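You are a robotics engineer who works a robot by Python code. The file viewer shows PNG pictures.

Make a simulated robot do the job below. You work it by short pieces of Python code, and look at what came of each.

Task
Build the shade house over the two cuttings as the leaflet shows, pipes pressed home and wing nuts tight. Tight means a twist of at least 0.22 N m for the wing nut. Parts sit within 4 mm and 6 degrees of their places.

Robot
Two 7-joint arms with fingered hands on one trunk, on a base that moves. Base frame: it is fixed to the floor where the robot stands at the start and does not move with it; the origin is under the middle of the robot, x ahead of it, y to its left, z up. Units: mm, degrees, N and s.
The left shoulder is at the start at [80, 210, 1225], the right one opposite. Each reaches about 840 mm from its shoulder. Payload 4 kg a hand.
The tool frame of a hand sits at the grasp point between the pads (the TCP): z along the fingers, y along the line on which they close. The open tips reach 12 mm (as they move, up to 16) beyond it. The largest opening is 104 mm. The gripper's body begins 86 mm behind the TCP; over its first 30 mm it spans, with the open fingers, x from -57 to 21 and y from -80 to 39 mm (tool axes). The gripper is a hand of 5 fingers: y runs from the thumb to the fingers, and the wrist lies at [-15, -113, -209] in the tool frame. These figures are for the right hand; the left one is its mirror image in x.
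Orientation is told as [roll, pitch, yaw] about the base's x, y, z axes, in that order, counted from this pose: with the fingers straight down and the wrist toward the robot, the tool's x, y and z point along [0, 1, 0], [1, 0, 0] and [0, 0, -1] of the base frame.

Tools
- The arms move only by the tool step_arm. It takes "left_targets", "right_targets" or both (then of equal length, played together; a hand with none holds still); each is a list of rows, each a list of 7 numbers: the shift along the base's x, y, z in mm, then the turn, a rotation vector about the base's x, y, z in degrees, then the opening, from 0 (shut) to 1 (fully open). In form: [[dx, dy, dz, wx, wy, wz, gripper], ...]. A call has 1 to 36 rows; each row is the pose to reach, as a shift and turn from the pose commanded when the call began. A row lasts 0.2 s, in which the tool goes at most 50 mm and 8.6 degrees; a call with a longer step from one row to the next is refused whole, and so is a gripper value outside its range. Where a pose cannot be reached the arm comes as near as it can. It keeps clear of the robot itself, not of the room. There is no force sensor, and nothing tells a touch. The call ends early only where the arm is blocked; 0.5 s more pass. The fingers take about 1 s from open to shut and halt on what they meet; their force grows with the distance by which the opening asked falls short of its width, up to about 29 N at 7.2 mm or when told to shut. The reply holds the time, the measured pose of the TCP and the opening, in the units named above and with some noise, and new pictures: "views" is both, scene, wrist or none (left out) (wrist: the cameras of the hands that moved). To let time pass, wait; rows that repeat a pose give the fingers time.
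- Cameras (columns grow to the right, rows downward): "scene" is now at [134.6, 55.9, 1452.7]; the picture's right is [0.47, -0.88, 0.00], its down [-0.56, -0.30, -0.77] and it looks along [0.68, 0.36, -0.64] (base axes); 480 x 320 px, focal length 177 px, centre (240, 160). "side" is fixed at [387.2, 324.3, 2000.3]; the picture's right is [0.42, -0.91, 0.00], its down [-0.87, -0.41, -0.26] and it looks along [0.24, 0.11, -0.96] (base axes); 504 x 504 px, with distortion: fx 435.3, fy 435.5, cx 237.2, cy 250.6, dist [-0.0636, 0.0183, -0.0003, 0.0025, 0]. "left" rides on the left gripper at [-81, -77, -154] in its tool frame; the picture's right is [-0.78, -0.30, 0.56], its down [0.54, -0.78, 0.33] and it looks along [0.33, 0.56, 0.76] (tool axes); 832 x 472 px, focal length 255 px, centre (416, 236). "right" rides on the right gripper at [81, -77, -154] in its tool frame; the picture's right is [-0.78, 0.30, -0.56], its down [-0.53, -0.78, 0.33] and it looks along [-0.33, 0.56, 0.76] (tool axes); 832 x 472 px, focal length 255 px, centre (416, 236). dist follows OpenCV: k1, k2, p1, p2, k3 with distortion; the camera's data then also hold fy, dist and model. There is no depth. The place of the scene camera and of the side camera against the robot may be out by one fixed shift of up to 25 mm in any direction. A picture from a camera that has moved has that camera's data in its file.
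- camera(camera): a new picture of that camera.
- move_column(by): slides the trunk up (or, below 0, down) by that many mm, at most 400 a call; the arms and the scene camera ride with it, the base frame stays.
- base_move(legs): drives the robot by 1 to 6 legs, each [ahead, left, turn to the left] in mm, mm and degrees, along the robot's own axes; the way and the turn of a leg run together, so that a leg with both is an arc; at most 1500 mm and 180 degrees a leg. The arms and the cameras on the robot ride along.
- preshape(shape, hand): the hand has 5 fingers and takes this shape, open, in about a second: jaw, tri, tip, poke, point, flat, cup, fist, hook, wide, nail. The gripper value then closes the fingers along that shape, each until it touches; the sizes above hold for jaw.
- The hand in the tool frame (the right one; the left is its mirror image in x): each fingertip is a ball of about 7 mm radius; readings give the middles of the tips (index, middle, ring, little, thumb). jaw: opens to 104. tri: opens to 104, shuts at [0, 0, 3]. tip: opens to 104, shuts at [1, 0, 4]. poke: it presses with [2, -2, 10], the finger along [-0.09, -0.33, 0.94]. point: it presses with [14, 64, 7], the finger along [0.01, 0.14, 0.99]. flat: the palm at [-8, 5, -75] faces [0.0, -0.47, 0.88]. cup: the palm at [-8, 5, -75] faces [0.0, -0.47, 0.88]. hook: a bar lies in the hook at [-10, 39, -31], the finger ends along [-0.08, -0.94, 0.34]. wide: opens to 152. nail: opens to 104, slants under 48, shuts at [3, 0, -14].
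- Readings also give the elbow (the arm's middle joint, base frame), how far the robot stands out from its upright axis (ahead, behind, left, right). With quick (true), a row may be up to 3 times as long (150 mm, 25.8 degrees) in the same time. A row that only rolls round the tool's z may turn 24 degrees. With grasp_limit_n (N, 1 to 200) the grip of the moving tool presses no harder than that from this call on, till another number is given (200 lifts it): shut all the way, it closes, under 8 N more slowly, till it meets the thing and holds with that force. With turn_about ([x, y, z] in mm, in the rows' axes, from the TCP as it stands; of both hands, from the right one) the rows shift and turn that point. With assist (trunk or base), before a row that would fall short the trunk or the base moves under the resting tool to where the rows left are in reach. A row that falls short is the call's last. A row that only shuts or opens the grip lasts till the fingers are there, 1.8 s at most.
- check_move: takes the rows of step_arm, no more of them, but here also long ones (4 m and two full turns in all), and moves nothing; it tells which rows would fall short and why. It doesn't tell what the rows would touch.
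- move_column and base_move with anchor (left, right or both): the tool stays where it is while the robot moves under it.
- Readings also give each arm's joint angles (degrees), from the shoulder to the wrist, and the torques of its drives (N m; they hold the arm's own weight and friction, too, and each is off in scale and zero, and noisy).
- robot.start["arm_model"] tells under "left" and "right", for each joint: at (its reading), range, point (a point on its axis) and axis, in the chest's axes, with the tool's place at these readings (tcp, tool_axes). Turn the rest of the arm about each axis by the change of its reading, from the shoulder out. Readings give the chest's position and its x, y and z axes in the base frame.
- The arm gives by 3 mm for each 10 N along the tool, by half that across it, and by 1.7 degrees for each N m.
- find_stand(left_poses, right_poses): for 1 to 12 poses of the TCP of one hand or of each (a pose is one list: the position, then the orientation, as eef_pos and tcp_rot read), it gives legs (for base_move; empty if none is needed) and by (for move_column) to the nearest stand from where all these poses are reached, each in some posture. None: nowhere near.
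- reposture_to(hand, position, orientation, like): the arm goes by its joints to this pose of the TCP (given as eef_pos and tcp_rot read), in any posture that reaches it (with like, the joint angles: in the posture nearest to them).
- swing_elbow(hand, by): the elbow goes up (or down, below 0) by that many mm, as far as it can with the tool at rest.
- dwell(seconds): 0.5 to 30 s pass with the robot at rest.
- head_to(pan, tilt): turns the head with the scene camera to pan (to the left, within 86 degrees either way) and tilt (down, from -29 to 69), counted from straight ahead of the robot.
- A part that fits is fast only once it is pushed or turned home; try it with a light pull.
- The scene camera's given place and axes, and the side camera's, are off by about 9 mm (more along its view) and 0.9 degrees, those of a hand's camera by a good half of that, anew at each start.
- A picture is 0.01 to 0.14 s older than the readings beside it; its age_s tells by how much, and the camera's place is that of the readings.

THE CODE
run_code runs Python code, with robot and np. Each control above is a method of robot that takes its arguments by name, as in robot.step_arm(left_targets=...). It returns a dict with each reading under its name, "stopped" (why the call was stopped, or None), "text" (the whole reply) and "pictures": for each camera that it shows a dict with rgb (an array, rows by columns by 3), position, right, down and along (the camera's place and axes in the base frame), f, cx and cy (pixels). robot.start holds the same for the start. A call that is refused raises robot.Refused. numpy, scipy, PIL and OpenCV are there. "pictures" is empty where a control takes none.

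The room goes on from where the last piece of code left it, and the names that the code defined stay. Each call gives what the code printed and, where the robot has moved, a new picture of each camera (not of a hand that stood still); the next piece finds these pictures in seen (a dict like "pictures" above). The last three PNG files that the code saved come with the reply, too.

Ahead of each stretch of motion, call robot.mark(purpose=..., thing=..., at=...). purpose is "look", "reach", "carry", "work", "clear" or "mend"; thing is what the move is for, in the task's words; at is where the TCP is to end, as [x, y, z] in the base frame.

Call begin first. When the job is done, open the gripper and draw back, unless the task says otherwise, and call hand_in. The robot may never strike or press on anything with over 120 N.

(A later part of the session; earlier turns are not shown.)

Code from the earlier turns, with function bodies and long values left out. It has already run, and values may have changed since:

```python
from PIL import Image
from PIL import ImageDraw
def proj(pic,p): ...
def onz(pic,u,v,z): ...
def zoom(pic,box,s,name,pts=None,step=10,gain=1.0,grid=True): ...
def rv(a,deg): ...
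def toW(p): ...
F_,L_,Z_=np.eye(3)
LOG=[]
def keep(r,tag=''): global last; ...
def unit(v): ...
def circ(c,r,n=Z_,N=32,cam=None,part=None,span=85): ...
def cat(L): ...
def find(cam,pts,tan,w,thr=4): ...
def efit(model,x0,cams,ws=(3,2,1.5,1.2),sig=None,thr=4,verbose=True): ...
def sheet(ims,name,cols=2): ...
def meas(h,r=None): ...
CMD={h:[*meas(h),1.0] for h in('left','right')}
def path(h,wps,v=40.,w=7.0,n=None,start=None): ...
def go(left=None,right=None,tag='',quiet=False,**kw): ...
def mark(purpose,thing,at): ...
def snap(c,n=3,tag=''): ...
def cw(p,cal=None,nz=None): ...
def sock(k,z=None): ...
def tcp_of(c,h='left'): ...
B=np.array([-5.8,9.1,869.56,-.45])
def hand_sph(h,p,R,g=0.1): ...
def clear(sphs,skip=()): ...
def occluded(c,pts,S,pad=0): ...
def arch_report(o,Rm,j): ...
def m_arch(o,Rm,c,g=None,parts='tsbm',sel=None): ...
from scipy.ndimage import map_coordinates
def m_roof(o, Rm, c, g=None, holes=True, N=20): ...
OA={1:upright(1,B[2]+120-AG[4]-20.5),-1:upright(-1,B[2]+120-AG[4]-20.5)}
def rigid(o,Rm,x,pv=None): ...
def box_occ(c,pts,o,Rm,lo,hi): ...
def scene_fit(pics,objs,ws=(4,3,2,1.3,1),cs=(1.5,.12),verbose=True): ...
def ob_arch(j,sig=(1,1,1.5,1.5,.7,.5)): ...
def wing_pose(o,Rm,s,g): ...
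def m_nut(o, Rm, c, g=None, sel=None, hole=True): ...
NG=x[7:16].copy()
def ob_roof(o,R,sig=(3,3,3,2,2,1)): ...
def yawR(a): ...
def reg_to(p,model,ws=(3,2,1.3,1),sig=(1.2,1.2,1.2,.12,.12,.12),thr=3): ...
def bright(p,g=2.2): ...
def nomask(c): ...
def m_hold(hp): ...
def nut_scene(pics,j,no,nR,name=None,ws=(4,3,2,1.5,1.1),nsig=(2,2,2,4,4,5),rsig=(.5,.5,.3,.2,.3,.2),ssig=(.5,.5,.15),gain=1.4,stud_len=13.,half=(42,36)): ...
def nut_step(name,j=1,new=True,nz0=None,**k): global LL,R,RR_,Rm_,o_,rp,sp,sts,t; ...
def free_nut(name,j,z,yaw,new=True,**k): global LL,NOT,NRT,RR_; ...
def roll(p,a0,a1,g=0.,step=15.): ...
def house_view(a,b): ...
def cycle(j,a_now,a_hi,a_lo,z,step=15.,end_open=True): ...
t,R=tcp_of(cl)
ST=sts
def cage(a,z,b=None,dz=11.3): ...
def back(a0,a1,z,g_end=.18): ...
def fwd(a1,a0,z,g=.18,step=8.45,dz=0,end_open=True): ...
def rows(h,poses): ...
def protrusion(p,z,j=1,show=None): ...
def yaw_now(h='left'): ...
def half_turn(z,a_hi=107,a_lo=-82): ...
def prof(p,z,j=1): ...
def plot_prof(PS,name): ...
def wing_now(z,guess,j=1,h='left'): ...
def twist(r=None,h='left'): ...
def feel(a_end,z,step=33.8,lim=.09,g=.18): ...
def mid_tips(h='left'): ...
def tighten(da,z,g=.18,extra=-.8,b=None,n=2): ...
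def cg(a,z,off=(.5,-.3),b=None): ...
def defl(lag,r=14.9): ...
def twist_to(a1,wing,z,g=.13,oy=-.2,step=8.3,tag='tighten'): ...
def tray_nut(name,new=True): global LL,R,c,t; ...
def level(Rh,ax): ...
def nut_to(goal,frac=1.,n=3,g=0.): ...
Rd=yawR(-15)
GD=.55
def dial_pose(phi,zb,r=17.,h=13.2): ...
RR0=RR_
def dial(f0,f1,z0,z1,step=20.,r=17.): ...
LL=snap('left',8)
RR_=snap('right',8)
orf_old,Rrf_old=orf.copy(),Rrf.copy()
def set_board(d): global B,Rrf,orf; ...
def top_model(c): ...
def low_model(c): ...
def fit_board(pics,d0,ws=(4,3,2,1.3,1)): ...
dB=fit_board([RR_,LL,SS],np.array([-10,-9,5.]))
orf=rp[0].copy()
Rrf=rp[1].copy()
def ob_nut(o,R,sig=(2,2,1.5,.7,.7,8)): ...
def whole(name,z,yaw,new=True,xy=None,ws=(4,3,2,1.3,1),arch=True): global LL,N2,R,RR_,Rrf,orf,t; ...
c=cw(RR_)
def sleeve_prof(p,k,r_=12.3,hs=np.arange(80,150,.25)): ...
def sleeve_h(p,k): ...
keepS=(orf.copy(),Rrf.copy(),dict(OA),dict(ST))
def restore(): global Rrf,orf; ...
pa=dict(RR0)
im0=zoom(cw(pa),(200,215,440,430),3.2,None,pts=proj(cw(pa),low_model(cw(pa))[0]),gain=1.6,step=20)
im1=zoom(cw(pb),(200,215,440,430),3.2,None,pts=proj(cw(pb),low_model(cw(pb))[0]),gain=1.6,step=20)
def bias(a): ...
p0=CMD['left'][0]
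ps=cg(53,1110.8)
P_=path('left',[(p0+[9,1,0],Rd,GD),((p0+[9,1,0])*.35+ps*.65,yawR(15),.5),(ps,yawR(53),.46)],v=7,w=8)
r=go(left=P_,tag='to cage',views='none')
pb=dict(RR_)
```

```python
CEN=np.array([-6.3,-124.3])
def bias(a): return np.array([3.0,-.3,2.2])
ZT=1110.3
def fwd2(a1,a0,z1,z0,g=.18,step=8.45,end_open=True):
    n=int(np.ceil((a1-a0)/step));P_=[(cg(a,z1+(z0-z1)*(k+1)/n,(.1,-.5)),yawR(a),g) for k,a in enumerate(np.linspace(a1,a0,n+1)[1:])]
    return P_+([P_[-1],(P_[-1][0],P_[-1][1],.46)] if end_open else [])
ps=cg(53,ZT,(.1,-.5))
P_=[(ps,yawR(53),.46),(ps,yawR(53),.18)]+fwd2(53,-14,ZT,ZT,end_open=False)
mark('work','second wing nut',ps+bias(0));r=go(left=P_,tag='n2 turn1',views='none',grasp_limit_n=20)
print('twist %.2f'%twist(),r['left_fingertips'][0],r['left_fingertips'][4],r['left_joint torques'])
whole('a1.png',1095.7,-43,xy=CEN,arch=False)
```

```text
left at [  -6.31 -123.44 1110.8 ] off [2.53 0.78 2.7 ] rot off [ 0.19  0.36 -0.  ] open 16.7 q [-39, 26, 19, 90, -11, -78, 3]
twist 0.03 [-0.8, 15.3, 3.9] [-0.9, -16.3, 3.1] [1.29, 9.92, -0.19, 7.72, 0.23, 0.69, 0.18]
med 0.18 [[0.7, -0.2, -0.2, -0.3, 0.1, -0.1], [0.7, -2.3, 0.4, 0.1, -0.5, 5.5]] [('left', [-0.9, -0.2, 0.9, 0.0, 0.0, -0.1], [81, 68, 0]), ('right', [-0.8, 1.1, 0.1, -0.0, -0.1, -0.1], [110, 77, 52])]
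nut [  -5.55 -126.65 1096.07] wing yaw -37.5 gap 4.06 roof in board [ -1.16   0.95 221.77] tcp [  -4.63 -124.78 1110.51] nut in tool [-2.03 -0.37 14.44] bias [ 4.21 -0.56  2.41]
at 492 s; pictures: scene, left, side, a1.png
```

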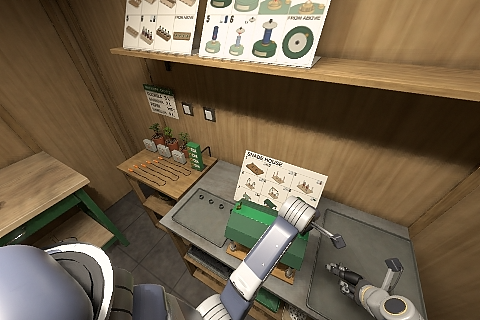

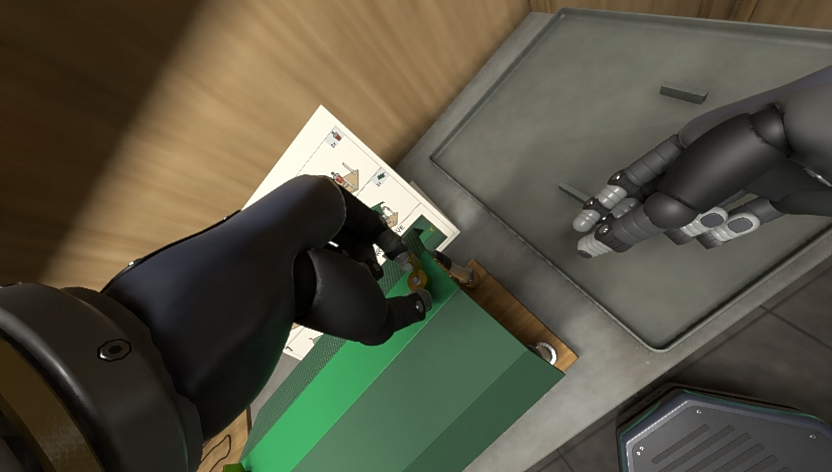

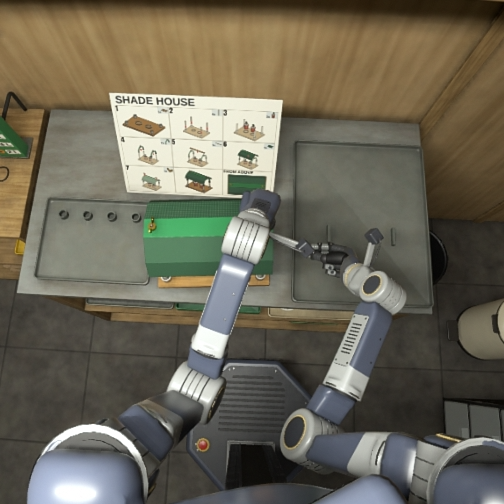

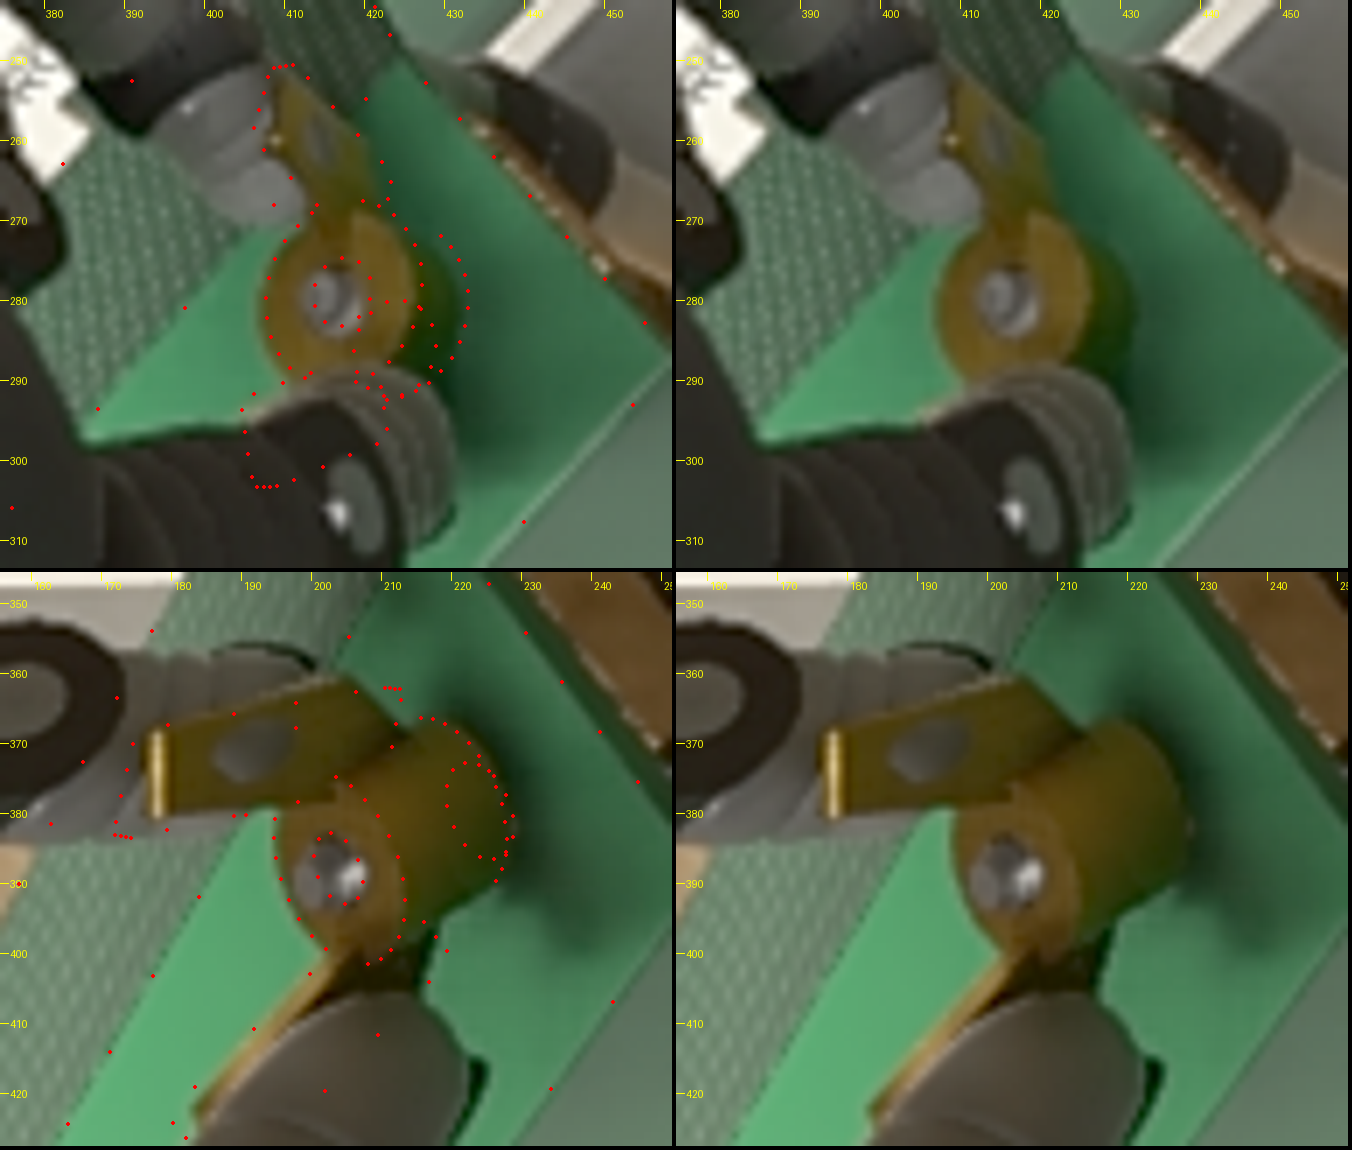

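```python
CEN=np.array([-6.1,-124.6])
def back2(a0,a1,z,g_end=.18):
    p=CMD['left'][0];ps=cg(a1,z,(.1,-.5))
    return roll(p,a0,a1-16,.46,step=21)+[((p+ps)/2,yawR(a1-8),.46),(ps,yawR(a1),.46),(ps,yawR(a1),g_end)]
def nut_left(z,yaw,name=None):
    """the nut in the hand's own camera, height given"""
    global LL
    LL=bright(snap('left',8),1.5);c=nomask(cw(LL));t,R=tcp_of(c);best=None
    for dy in(-10,0,10):
        sel={};o0=np.r_[(t+R@[0,-.5,0])[:2],z];Rz=rv(Z_,yaw+dy)
        x=efit(lambda x,c:m_nut(*rigid(o0,Rz,x),c,sel=sel),np.zeros(6),[c],ws=(4,3,2,1.3),sig=np.array([3,3,.05,.05,.05,10]),thr=2,verbose=False)
        o,Rn=rigid(o0,Rz,x);pts,tan=m_nut(o,Rn,c,sel=sel);e,n_,ok=find(c,pts,tan,1.5,2);sc=np.mean(ok&(np.abs(((proj(c,pts)-e)*n_).sum(1))<.6))
        if best is None or sc>best[0]: best=(sc,yaw+dy+x[5],o,pts)
    print('wing %.1f score %.2f'%(best[1],best[0]),'nut',best[2],'in tool',R.T@(best[2]-t),'bias',t-CMD['left'][0]);return best
mark('work','second wing nut',np.r_[CEN,ZT]);r=go(left=fwd2(-14,-110,ZT,ZT),tag='n2 turn1b',views='none')
print(r['left_joint torques'],toW(r['left_elbow']))
whole('a2.png',1095.7,-133,xy=CEN,arch=False);b_=nut_left(N2[0][2],-133)
```

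```text
left at [  -6.37 -123.31 1111.1 ] off [3.   1.43 3.  ] rot off [ 0.28 -0.1   0.2 ] open 46.4 q [-16, 50, 10, 51, 30, -106, -94]
[0.97, 14.21, 0.17, 6.96, 1.18, -0.15, 0.19] [-245.09   12.76 1248.7 ]
med 0.12 [[0.4, 0.9, -0.2, 0.1, 0.1, -0.1], [0.8, -0.7, -0.3, -0.0, -0.1, -4.2]] [('left', [-0.3, -1.2, 0.4, -0.0, -0.0, -0.0], [0, 62, 0]), ('right', [-1.3, 1.4, 0.1, -0.0, 0.0, -0.0], [108, 59, 9])]
nut [  -5.34 -125.28 1095.37] wing yaw -137.2 gap 3.68 roof in board [ -0.67   1.8  221.61] tcp [  -6.47 -126.24 1110.73] nut in tool [ 0.74 -1.27 15.36] bias [ 2.9  -1.51  2.63]
wing -133.2 score 0.85 nut [  -4.75 -122.54 1095.37] in tool [ 0.24 -2.9  15.14] bias [ 3.4  -0.48  2.41]
at 496 s; pictures: scene, left, side, a2.png
```

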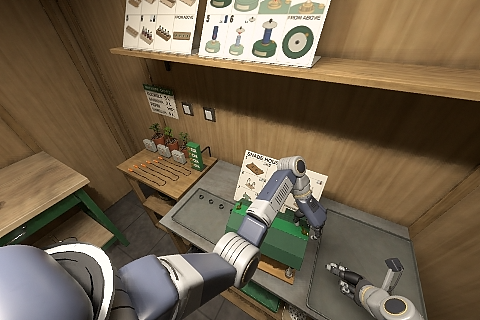

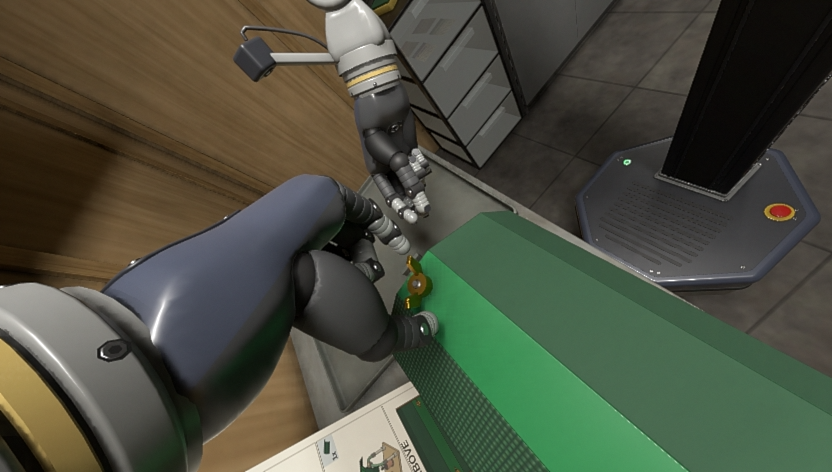

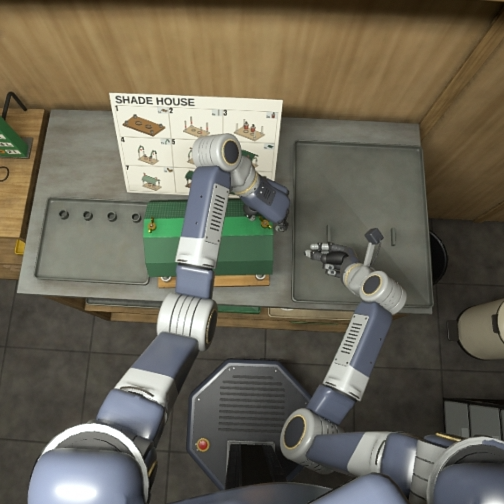

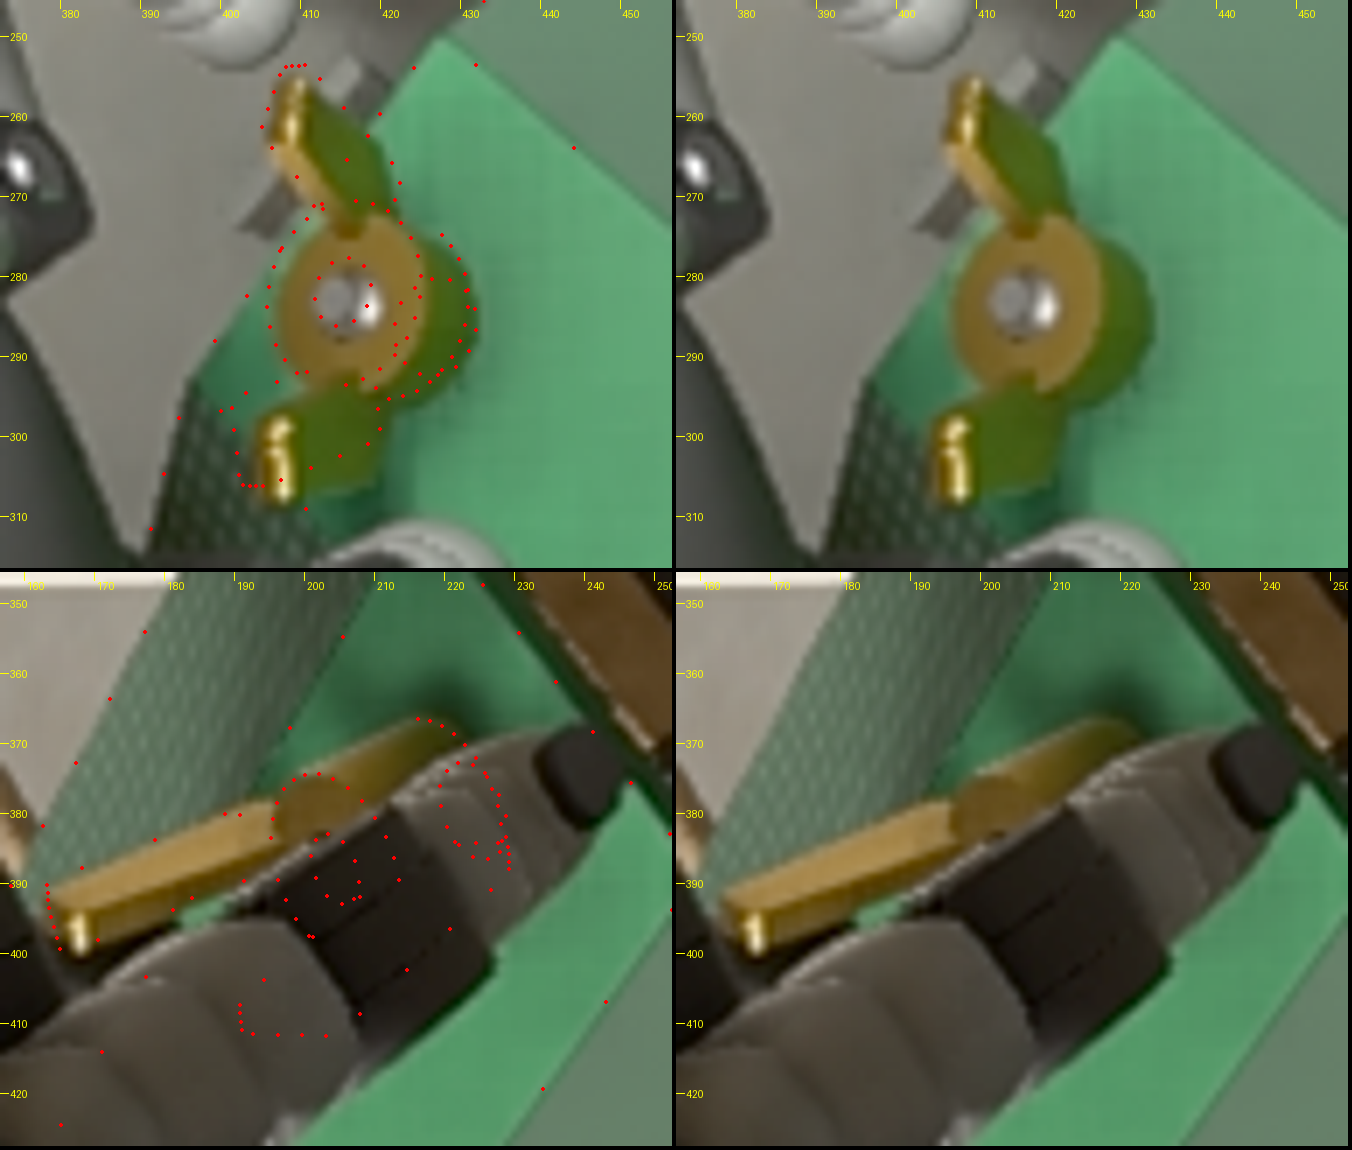

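```python
def bias(a): return np.array([np.interp(a,[-125,-110,-14,53,90],v) for v in([2.1,2.25,3.1,2.6,2.3],[-2.5,-2.3,.35,.3,.3],[2.4,2.4,2.4,2.2,2.2])])
A_HI,A_LO,A_MID=82,-110,-14
def back3(p,a0,a1,z,g_end=.18):
    ps=cg(a1,z,(.1,-.5))
    return roll(p,a0,a1-16,.46,step=22.01)+[((p+ps)/2,yawR(a1-8),.46),(ps,yawR(a1),.46),(ps,yawR(a1),g_end)]
def report(name,z,lag=23.5):
    print('twist %.2f'%twist(),last['left_fingertips'][0],last['left_fingertips'][4],last['left_joint torques'])
    whole(name,z,yaw_now()-lag,xy=CEN+[.5,-.8],arch=False);RP2.append((TURN,RR_,LL))
RP2=[];TURN=145
P_=back3(CMD['left'][0],A_LO,A_HI,ZT)+fwd2(A_HI,A_MID,ZT,ZT-.2,end_open=False);ZT-=.2
clear([hand_sph('left',p+[3,0,2],R_,g) for p,R_,g in P_],skip=('roof','ridge','archR'))
mark('work','second wing nut',np.r_[CEN,ZT]);r=go(left=P_,tag='n2 turn2',views='none');TURN+=84
report('a1.png',1095.4)
```

```text
{}
left at [  -4.57 -125.77 1110.7 ] off [ 4.17 -0.61  3.  ] rot off [-0.15  0.24  0.  ] open 20.1 q [-40, 26, 20, 90, -11, -77, 3]
twist -0.02 [-0.6, 15.1, 2.5] [-0.7, -14.9, 1.5] [0.41, 10.63, -0.95, 6.83, 0.33, 0.57, 0.22]
med 0.18 [[-0.4, -0.6, -0.3, -0.1, -0.1, -0.0], [-0.4, -2.3, 0.3, 0.1, -0.2, -4.1]] [('left', [-0.2, 0.0, 0.3, -0.0, 0.1, -0.0], [85, 66, 0]), ('right', [-0.9, 1.2, 0.5, -0.0, -0.1, -0.1], [112, 75, 54])]
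nut [  -6.   -127.71 1095.72] wing yaw -41.6 gap 4.22 roof in board [ -1.12   1.22 221.29] tcp [  -3.48 -125.64 1110.1 ] nut in tool [-2.56 -1.92 14.4 ] bias [ 5.26 -0.47  2.4 ]
at 502 s; pictures: scene, left, side, a1.png
```

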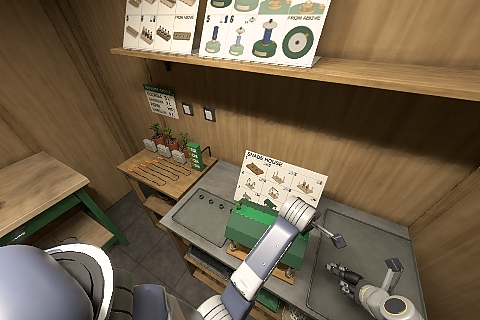

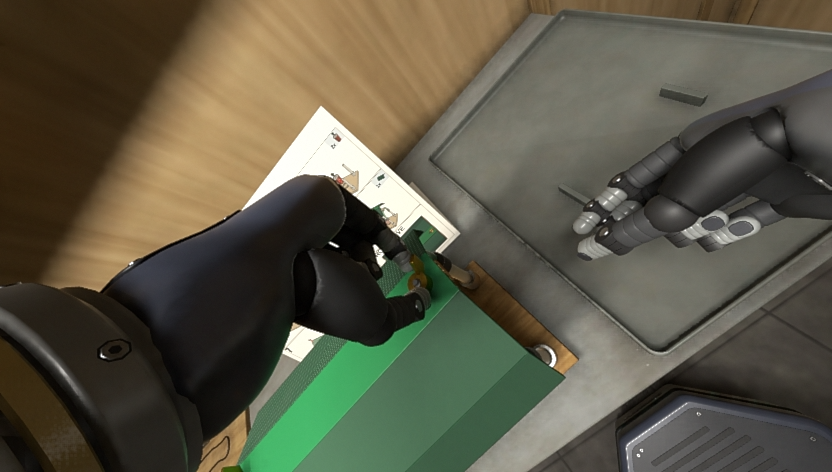

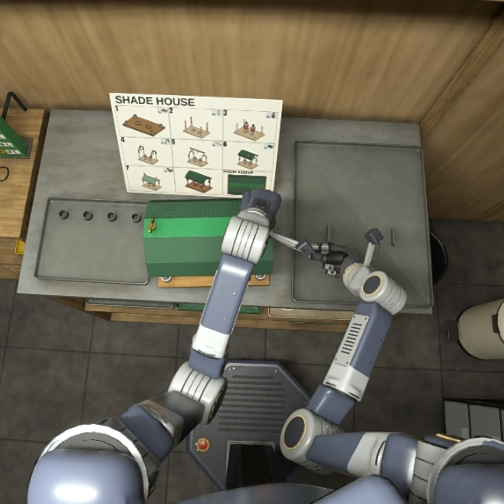

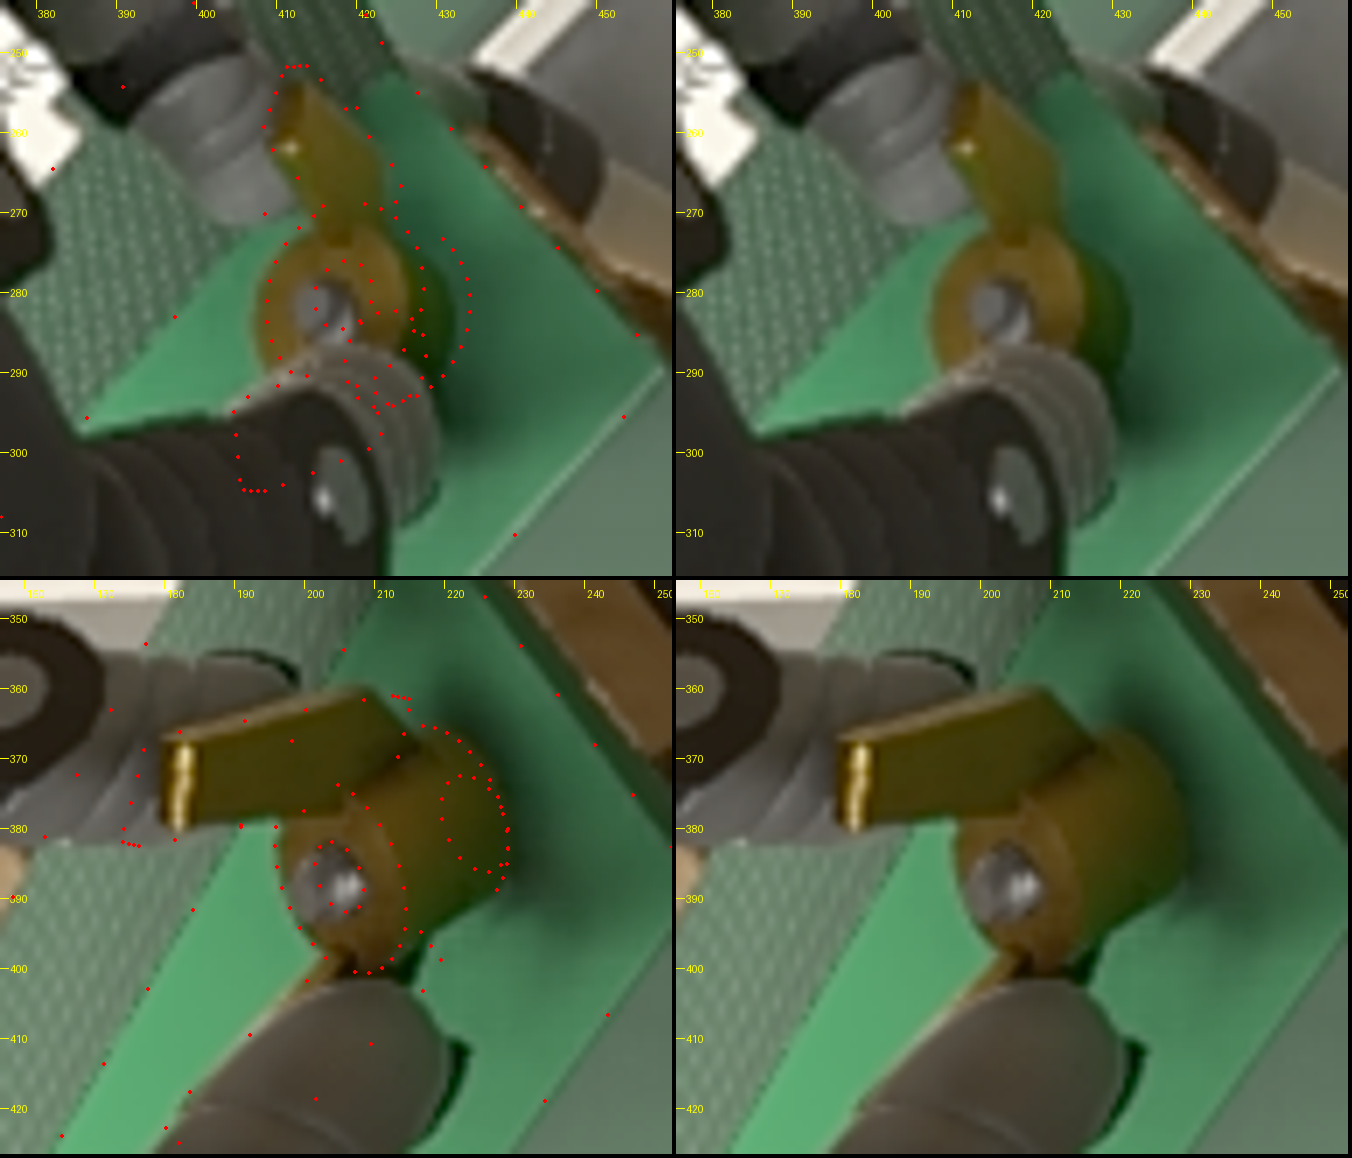

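```python
def gapR(p,o_r,R_r,yaw,z0,name=None):
    """hub against the roof in the right picture; the nut's place along the ridge is tied to the roof's hole"""
    c=nomask(cw(p));pp_=dict(c)
    x=efit(lambda x,c:(lambda m:(m[0][KR],m[1][KR]))(m_roof(*rigid(o_r,R_r,np.r_[x,0,0,0]),c)),np.zeros(3),[c],ws=(3,2,1.3,1),sig=np.array([2,.6,2.]),verbose=False) if False else np.zeros(3)
    hole=o_r+x+R_r@[0,-125,0];sel={};S=hand_sph('left',*meas('left',p['rd']),p['rd']['left_opening']/104)[[0,1,2,6]]*[1,1,1,.8]
    def mdl(x,c):
        o=hole+[x[0],0,x[1]];E=cat([circ(o+[0,0,8.38],8.54,N=40),circ(o,8.54,N=20,cam=c,part='near',span=70),circ(o+[0,0,8.38],3.15,N=12)])
        if 'k' not in sel:
            k=~occluded(c,E[0],S)
            for s in(1,-1): k&=~box_occ(c,E[0],*wing_pose(o,rv(Z_,yaw),s,NG),[-4.5,-2,-10],[4.5,2,10])
            sel['k']=k
        return E[0][sel['k']],E[1][sel['k']]
    best=None
    for dx in(-1,0.5,2):
        y=efit(mdl,np.array([dx,z0]),[c],ws=(3,2,1.3,1),sig=np.array([3,3.]),thr=1.5,verbose=False);pts,tan=mdl(y,c);e,n_,ok=find(c,pts,tan,1.5,1.5);sc=np.mean(ok&(np.abs(((proj(c,pts)-e)*n_).sum(1))<.6))
        if best is None or sc>best[0]: best=(sc,y,pts)
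    if name: u,v=proj(c,(hole+[0,0,8])[None])[0];zoom(c,(u-35,v-30,u+35,v+30),10,name,pts=proj(c,best[2]),gain=1.6)
    return best[1].round(2),round(best[0],2)
def roof_R(p,o_r,R_r):
    c=cw(p);x=efit(lambda x,c:m_roof(*rigid(o_r,R_r,x),c),np.zeros(6),[c],ws=(3,2,1.3,1),sig=np.array([2,.3,2,.3,.3,.3]),verbose=False);return rigid(o_r,R_r,x)
rights=[p for p in LOG if p['cam']=='right' and p['rd']['time']>477 and 'nz' in p]
for p in rights:
    tm=p['rd']['time']
    if tm<480: o_r,R_r=orf_old+[-1,-1.1,-.2],Rrf_old;yw=-14
    else: o_r,R_r=orf,Rrf;yw={484.1:15}.get(tm,-40)
    q=dict(p);q['nz']=np.array([-.8,1.4,0,0,-.05,-.05]);q.pop('f32',None)
    o1,R1=roof_R(q,o_r,R_r);print(tm,o1,gapR(q,o1,R1,yw,3.8,'a2.png'))
```

```text
477.2 [  -6.37   10.76 1090.65] (array([1.79, 4.28]), np.float64(0.63))
484.1 [ -18.01    1.98 1090.43] (array([3.07, 2.85]), np.float64(0.29))
484.1 [ -17.51   -0.16 1091.5 ] (array([-0.31,  4.92]), np.float64(0.81))
489.1 [ -16.44    2.44 1091.26] (array([2.02, 3.03]), np.float64(0.71))
492.4 [ -16.06    1.99 1091.15] (array([2.01, 2.36]), np.float64(0.64))
495.9 [ -16.05    1.97 1091.16] (array([2.24, 2.21]), np.float64(0.71))
502.1 [ -16.14    1.93 1091.19] (array([1.66, 4.7 ]), np.float64(0.36))
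at 502 s; pictures: a2.png
```

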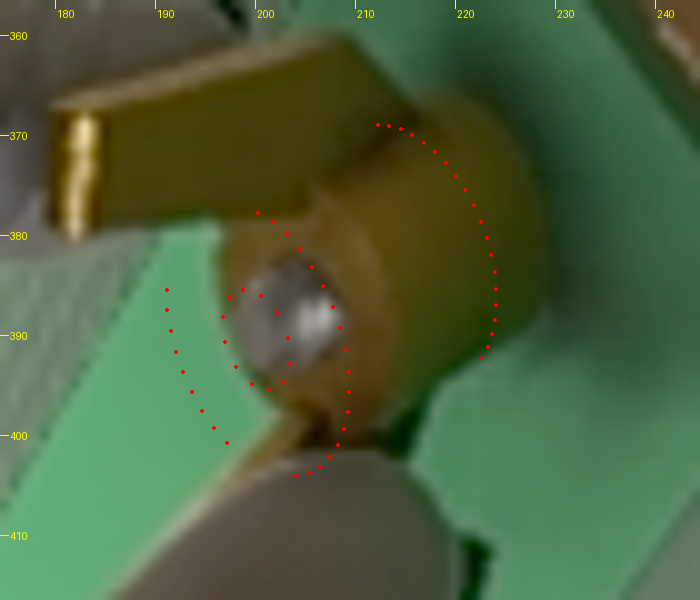

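```python
def stud_out(p,u0):
    """u0: rough pixel of the hub top's middle. Distances along the stud's direction, in mm of height"""
    c=cw(p);X=onz(c,np.array([u0],float),1103.5) if False else None
    d=np.array([-6,-125,1103.5]);dv=proj(c,(d+[0,0,1])[None])[0]-proj(c,d[None])[0];k=np.linalg.norm(dv);e=dv/k;nrm=np.array([-e[1],e[0]])
    a=p['rgb'].astype(float);s=np.arange(-14,16,.1);w=np.arange(-9,9.01,.5)
    U=np.array(u0)[None,None]+s[None,:,None]*e+w[:,None,None]*nrm
    im=np.stack([map_coordinates(a[...,i],[U[...,1],U[...,0]],order=3) for i in range(3)],-1)
    return s,w,im,k
ims=[]
for p,u0 in zip([rights[0],rights[2],rights[4],rights[6]],[(197.5,396),(202,396),(204,387.5),(205,387)]):
    s,w,im_,k=stud_out(p,u0);im=Image.fromarray(np.clip(255*(np.maximum(im_,0)/255)**(1/1.7),0,255).astype(np.uint8)).resize((900,360),Image.BICUBIC);d=ImageDraw.Draw(im)
    for q in range(-14,16,2): d.line([((q+14)*30,0),((q+14)*30,12)],fill=(255,255,0));d.text(((q+14)*30+2,12),str(q),fill=(255,255,0))
    d.text((10,340),'%.1f  %.2f px/mm'%(p['rd']['time'],k),fill=(255,255,255));ims.append(im)
sheet(ims,'a1.png',cols=1)
```

```text
at 502 s; pictures: a1.png
```

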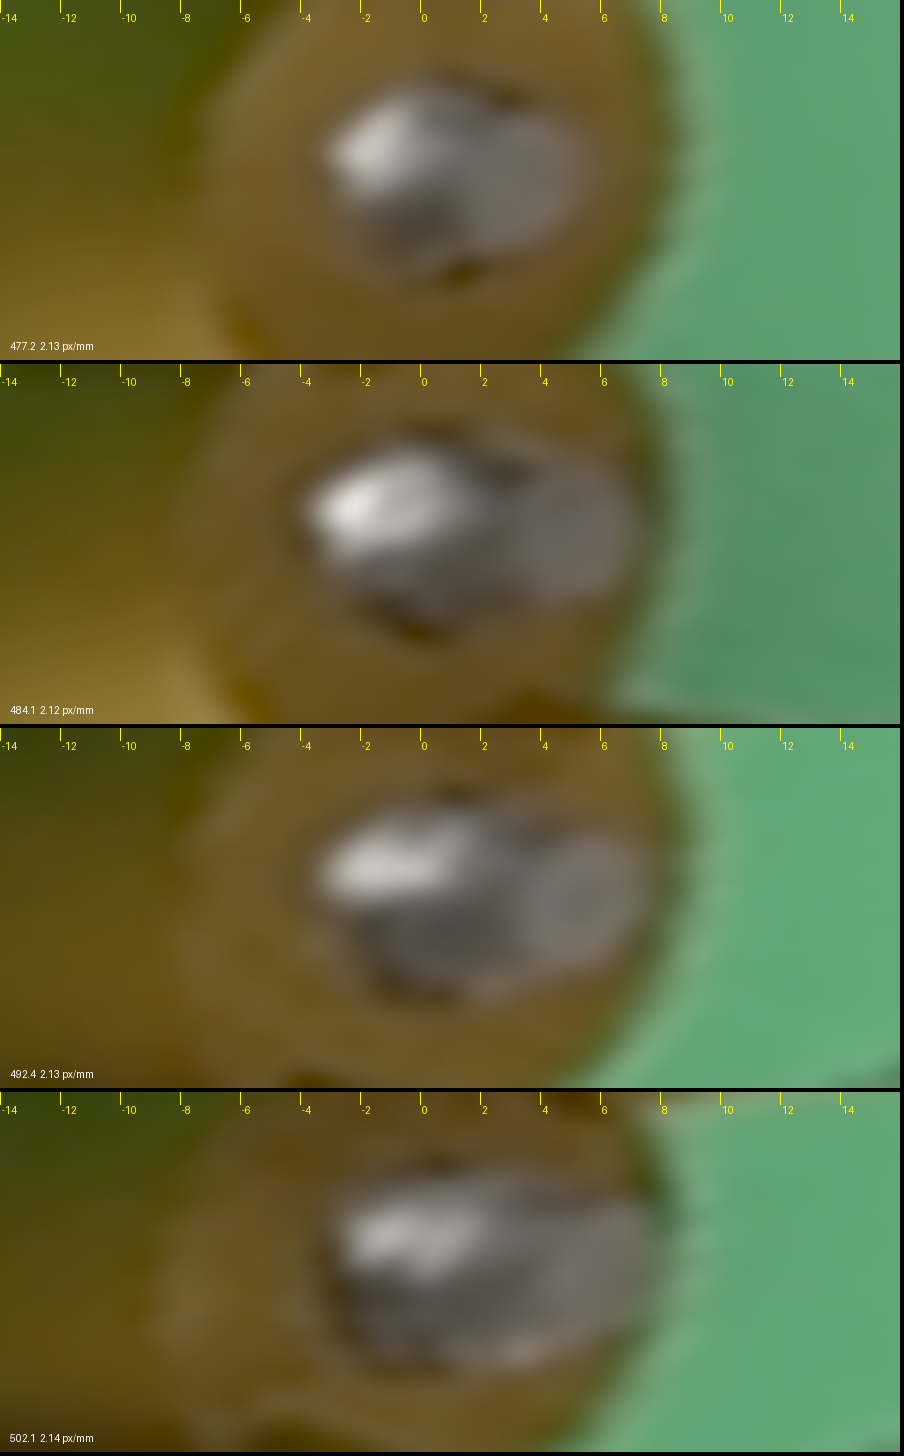

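```python
def bias(a): return np.array([np.interp(a,[-125,-110,-14,53,90],v) for v in([2.1,2.25,3.7,2.8,2.4],[-2.5,-2.3,.2,.3,.3],[2.4,2.4,2.4,2.2,2.2])])
A_HI=80;TURN=567
def half(tag):
    global ZT,TURN
    Pa=fwd2(yaw_now(),A_LO,ZT,ZT-.25);Pb=back3(Pa[-1][0],A_LO,A_HI,ZT-.25);Pc=fwd2(A_HI,A_MID,ZT-.25,ZT-.5,step=8.56,end_open=False)
    P_=Pa+Pb+Pc;assert len(P_)<=36,len(P_)
    mark('work','second wing nut',np.r_[CEN,ZT]);r=go(left=P_,tag=tag,views='none');ZT-=.5;TURN+=180
    print(TURN,'twist %.2f'%twist(),last['left_fingertips'][0],last['left_fingertips'][4],last['left_joint torques'])
    return not r['stopped'] and twist()<.09 and last['left_fingertips'][4][0]>-3.5
def check(name,z):
    whole(name,z,yaw_now()-25,xy=CEN+[.3,-1.5],arch=False);RP2.append((TURN,RR_,LL));nut_left(z,yaw_now()-25)
ZT=1109.5
if half('n2 turn3'): half('n2 turn4')
check('a2.png',1096-TURN/360)
```

```text
left at [  -6.19 -124.46 1109.2 ] off [3.15 0.56 2.6 ] rot off [0.19 0.36 0.4 ] open 17.6 q [-41, 26, 21, 90, -12, -77, 3]
747 twist -0.03 [-0.4, 15.5, 3.5] [-0.8, -15.7, 2.0] [0.79, 9.72, -0.87, 7.38, 0.03, 0.49, 0.23]
left at [  -6.75 -125.31 1108.4 ] off [ 2.58 -0.29  2.3 ] rot off [ 0.34  0.12 -0.  ] open 15.4 q [-40, 26, 20, 90, -12, -77, 3]
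927 twist -0.06 [-0.3, 13.5, 4.0] [-1.1, -15.1, 2.5] [0.3, 9.34, -0.57, 6.74, 0.39, 0.29, 0.25]
med 0.18 [[0.9, -0.2, -0.2, 0.1, 0.1, 0.2], [0.4, -2.4, 1.3, 0.3, 0.4, 2.2]] [('left', [0.1, 0.4, 1.8, 0.0, 0.1, -0.1], [81, 65, 0]), ('right', [-1.6, -0.0, 0.4, 0.1, -0.1, 0.0], [108, 75, 53])]
nut [  -5.42 -128.49 1094.69] wing yaw -36.8 gap 3.54 roof in board [ -0.28   0.98 221.08] tcp [  -4.51 -125.59 1108.02] nut in tool [-3.04 -0.15 13.33] bias [ 4.83 -0.58  1.92]
wing -47.5 score 0.63 nut [  -4.05 -125.29 1093.43] in tool [ 0.88  1.01 16.32] bias [ 4.12 -0.93  3.65]
at 521 s; pictures: scene, left, side, a2.png
```

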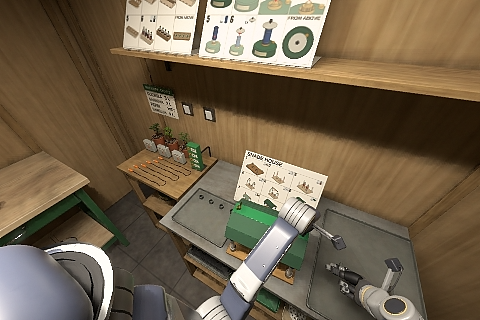

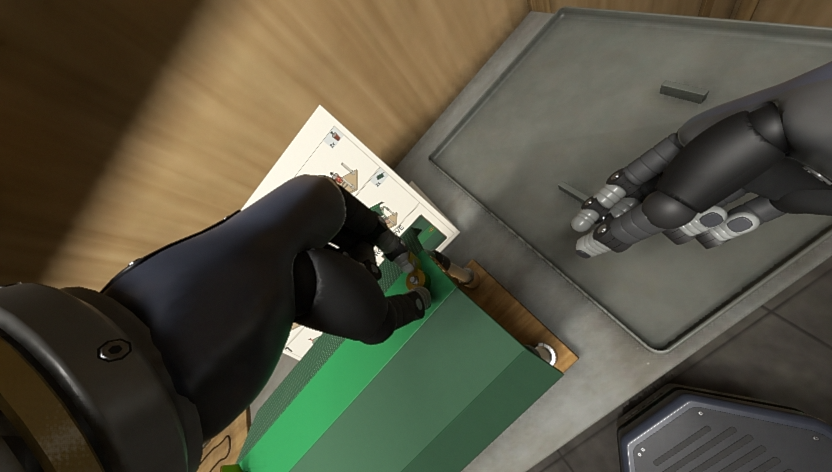

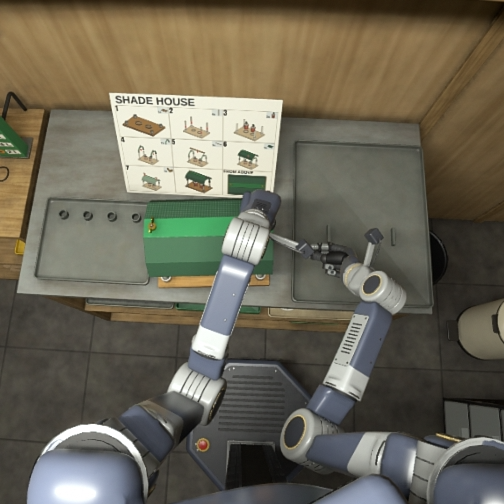

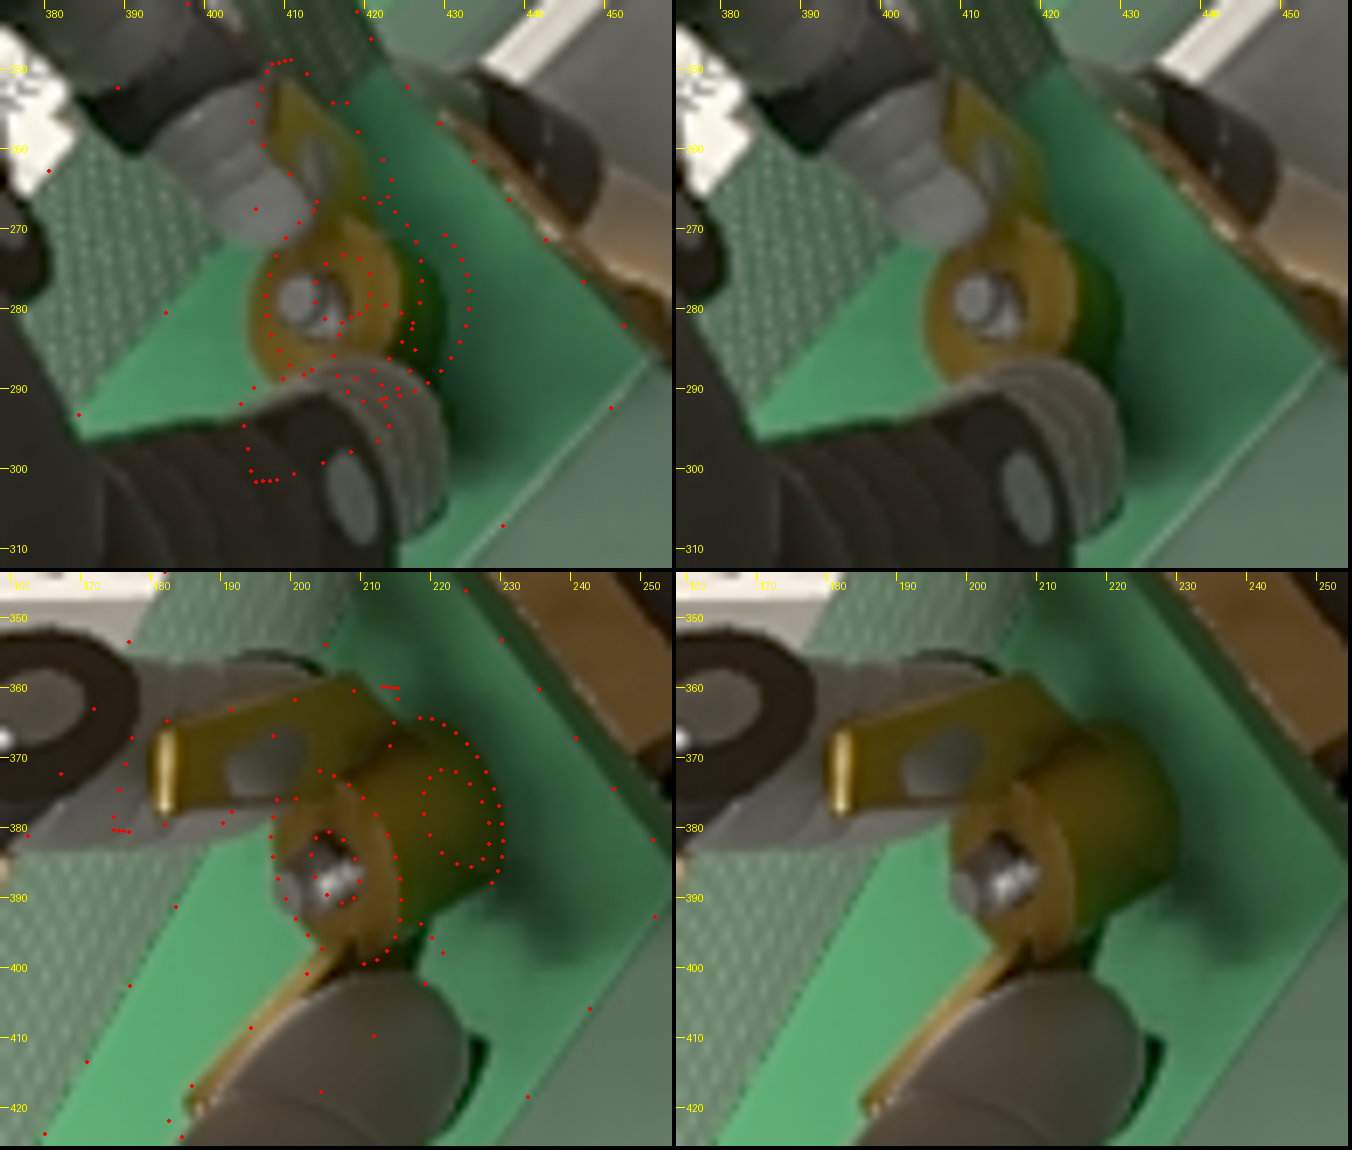

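```python
if half('n2 turn5'): half('n2 turn6')
check('a1.png',1096-TURN/360)
ims=[]
for tn,p,_ in RP2:
    s,w,im_,k=stud_out(p,(205+(tn-567)/360*1.7,387-(tn-567)/360*1.3));im=Image.fromarray(np.clip(255*(np.maximum(im_,0)/255)**(1/1.7),0,255).astype(np.uint8)).resize((900,360),Image.BICUBIC);d=ImageDraw.Draw(im)
    for q in range(-14,16,2): d.line([((q+14)*30,0),((q+14)*30,12)],fill=(255,255,0));d.text(((q+14)*30+2,12),str(q),fill=(255,255,0))
    d.text((10,340),'%.1f  %.2f px/mm'%(p['rd']['time'],k),fill=(255,255,255));ims.append(im)
sheet(ims,'a2.png',cols=1)
```

```text
left at [  -6.48 -125.96 1108.8 ] off [ 2.86 -0.94  3.2 ] rot off [-0.24  0.27  0.1 ] open 17.7 q [-41, 26, 21, 90, -12, -77, 3]
1107 twist -0.06 [-0.3, 14.9, 3.9] [-1.3, -15.5, 2.9] [0.63, 10.07, -1.01, 7.68, 0.87, 0.72, 0.25]
left at [  -5.69 -124.56 1108.8 ] off [3.65 0.46 3.7 ] rot off [0.36 0.22 0.2 ] open 13.6 q [-41, 26, 21, 90, -12, -77, 3]
1287 twist -0.11 [-0.2, 15.0, 5.5] [0.2, -16.0, 3.1] [-0.03, 9.17, -0.81, 6.69, 0.55, 0.49, 0.29]
med 0.19 [[-0.6, -0.2, -0.5, 0.0, -0.1, -0.1], [0.2, -2.3, 0.6, 0.0, -0.6, -8.0]] [('left', [0.5, -0.8, 1.0, 0.1, 0.1, -0.0], [86, 65, 0]), ('right', [-1.4, 0.0, 0.8, 0.1, -0.1, 0.0], [111, 74, 55])]
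nut [  -5.62 -128.37 1093.02] wing yaw -47.0 gap 2.34 roof in board [ -0.87   0.86 220.6 ] tcp [  -4.22 -125.03 1106.67] nut in tool [-3.63 -0.55 13.63] bias [ 5.12 -0.01  1.57]
wing -49.0 score 0.70 nut [  -5.42 -124.2  1092.42] in tool [-0.56 -0.28 15.27] bias [4.31 1.19 2.6 ]
at 540 s; pictures: scene, side, a1.png, a2.png
```

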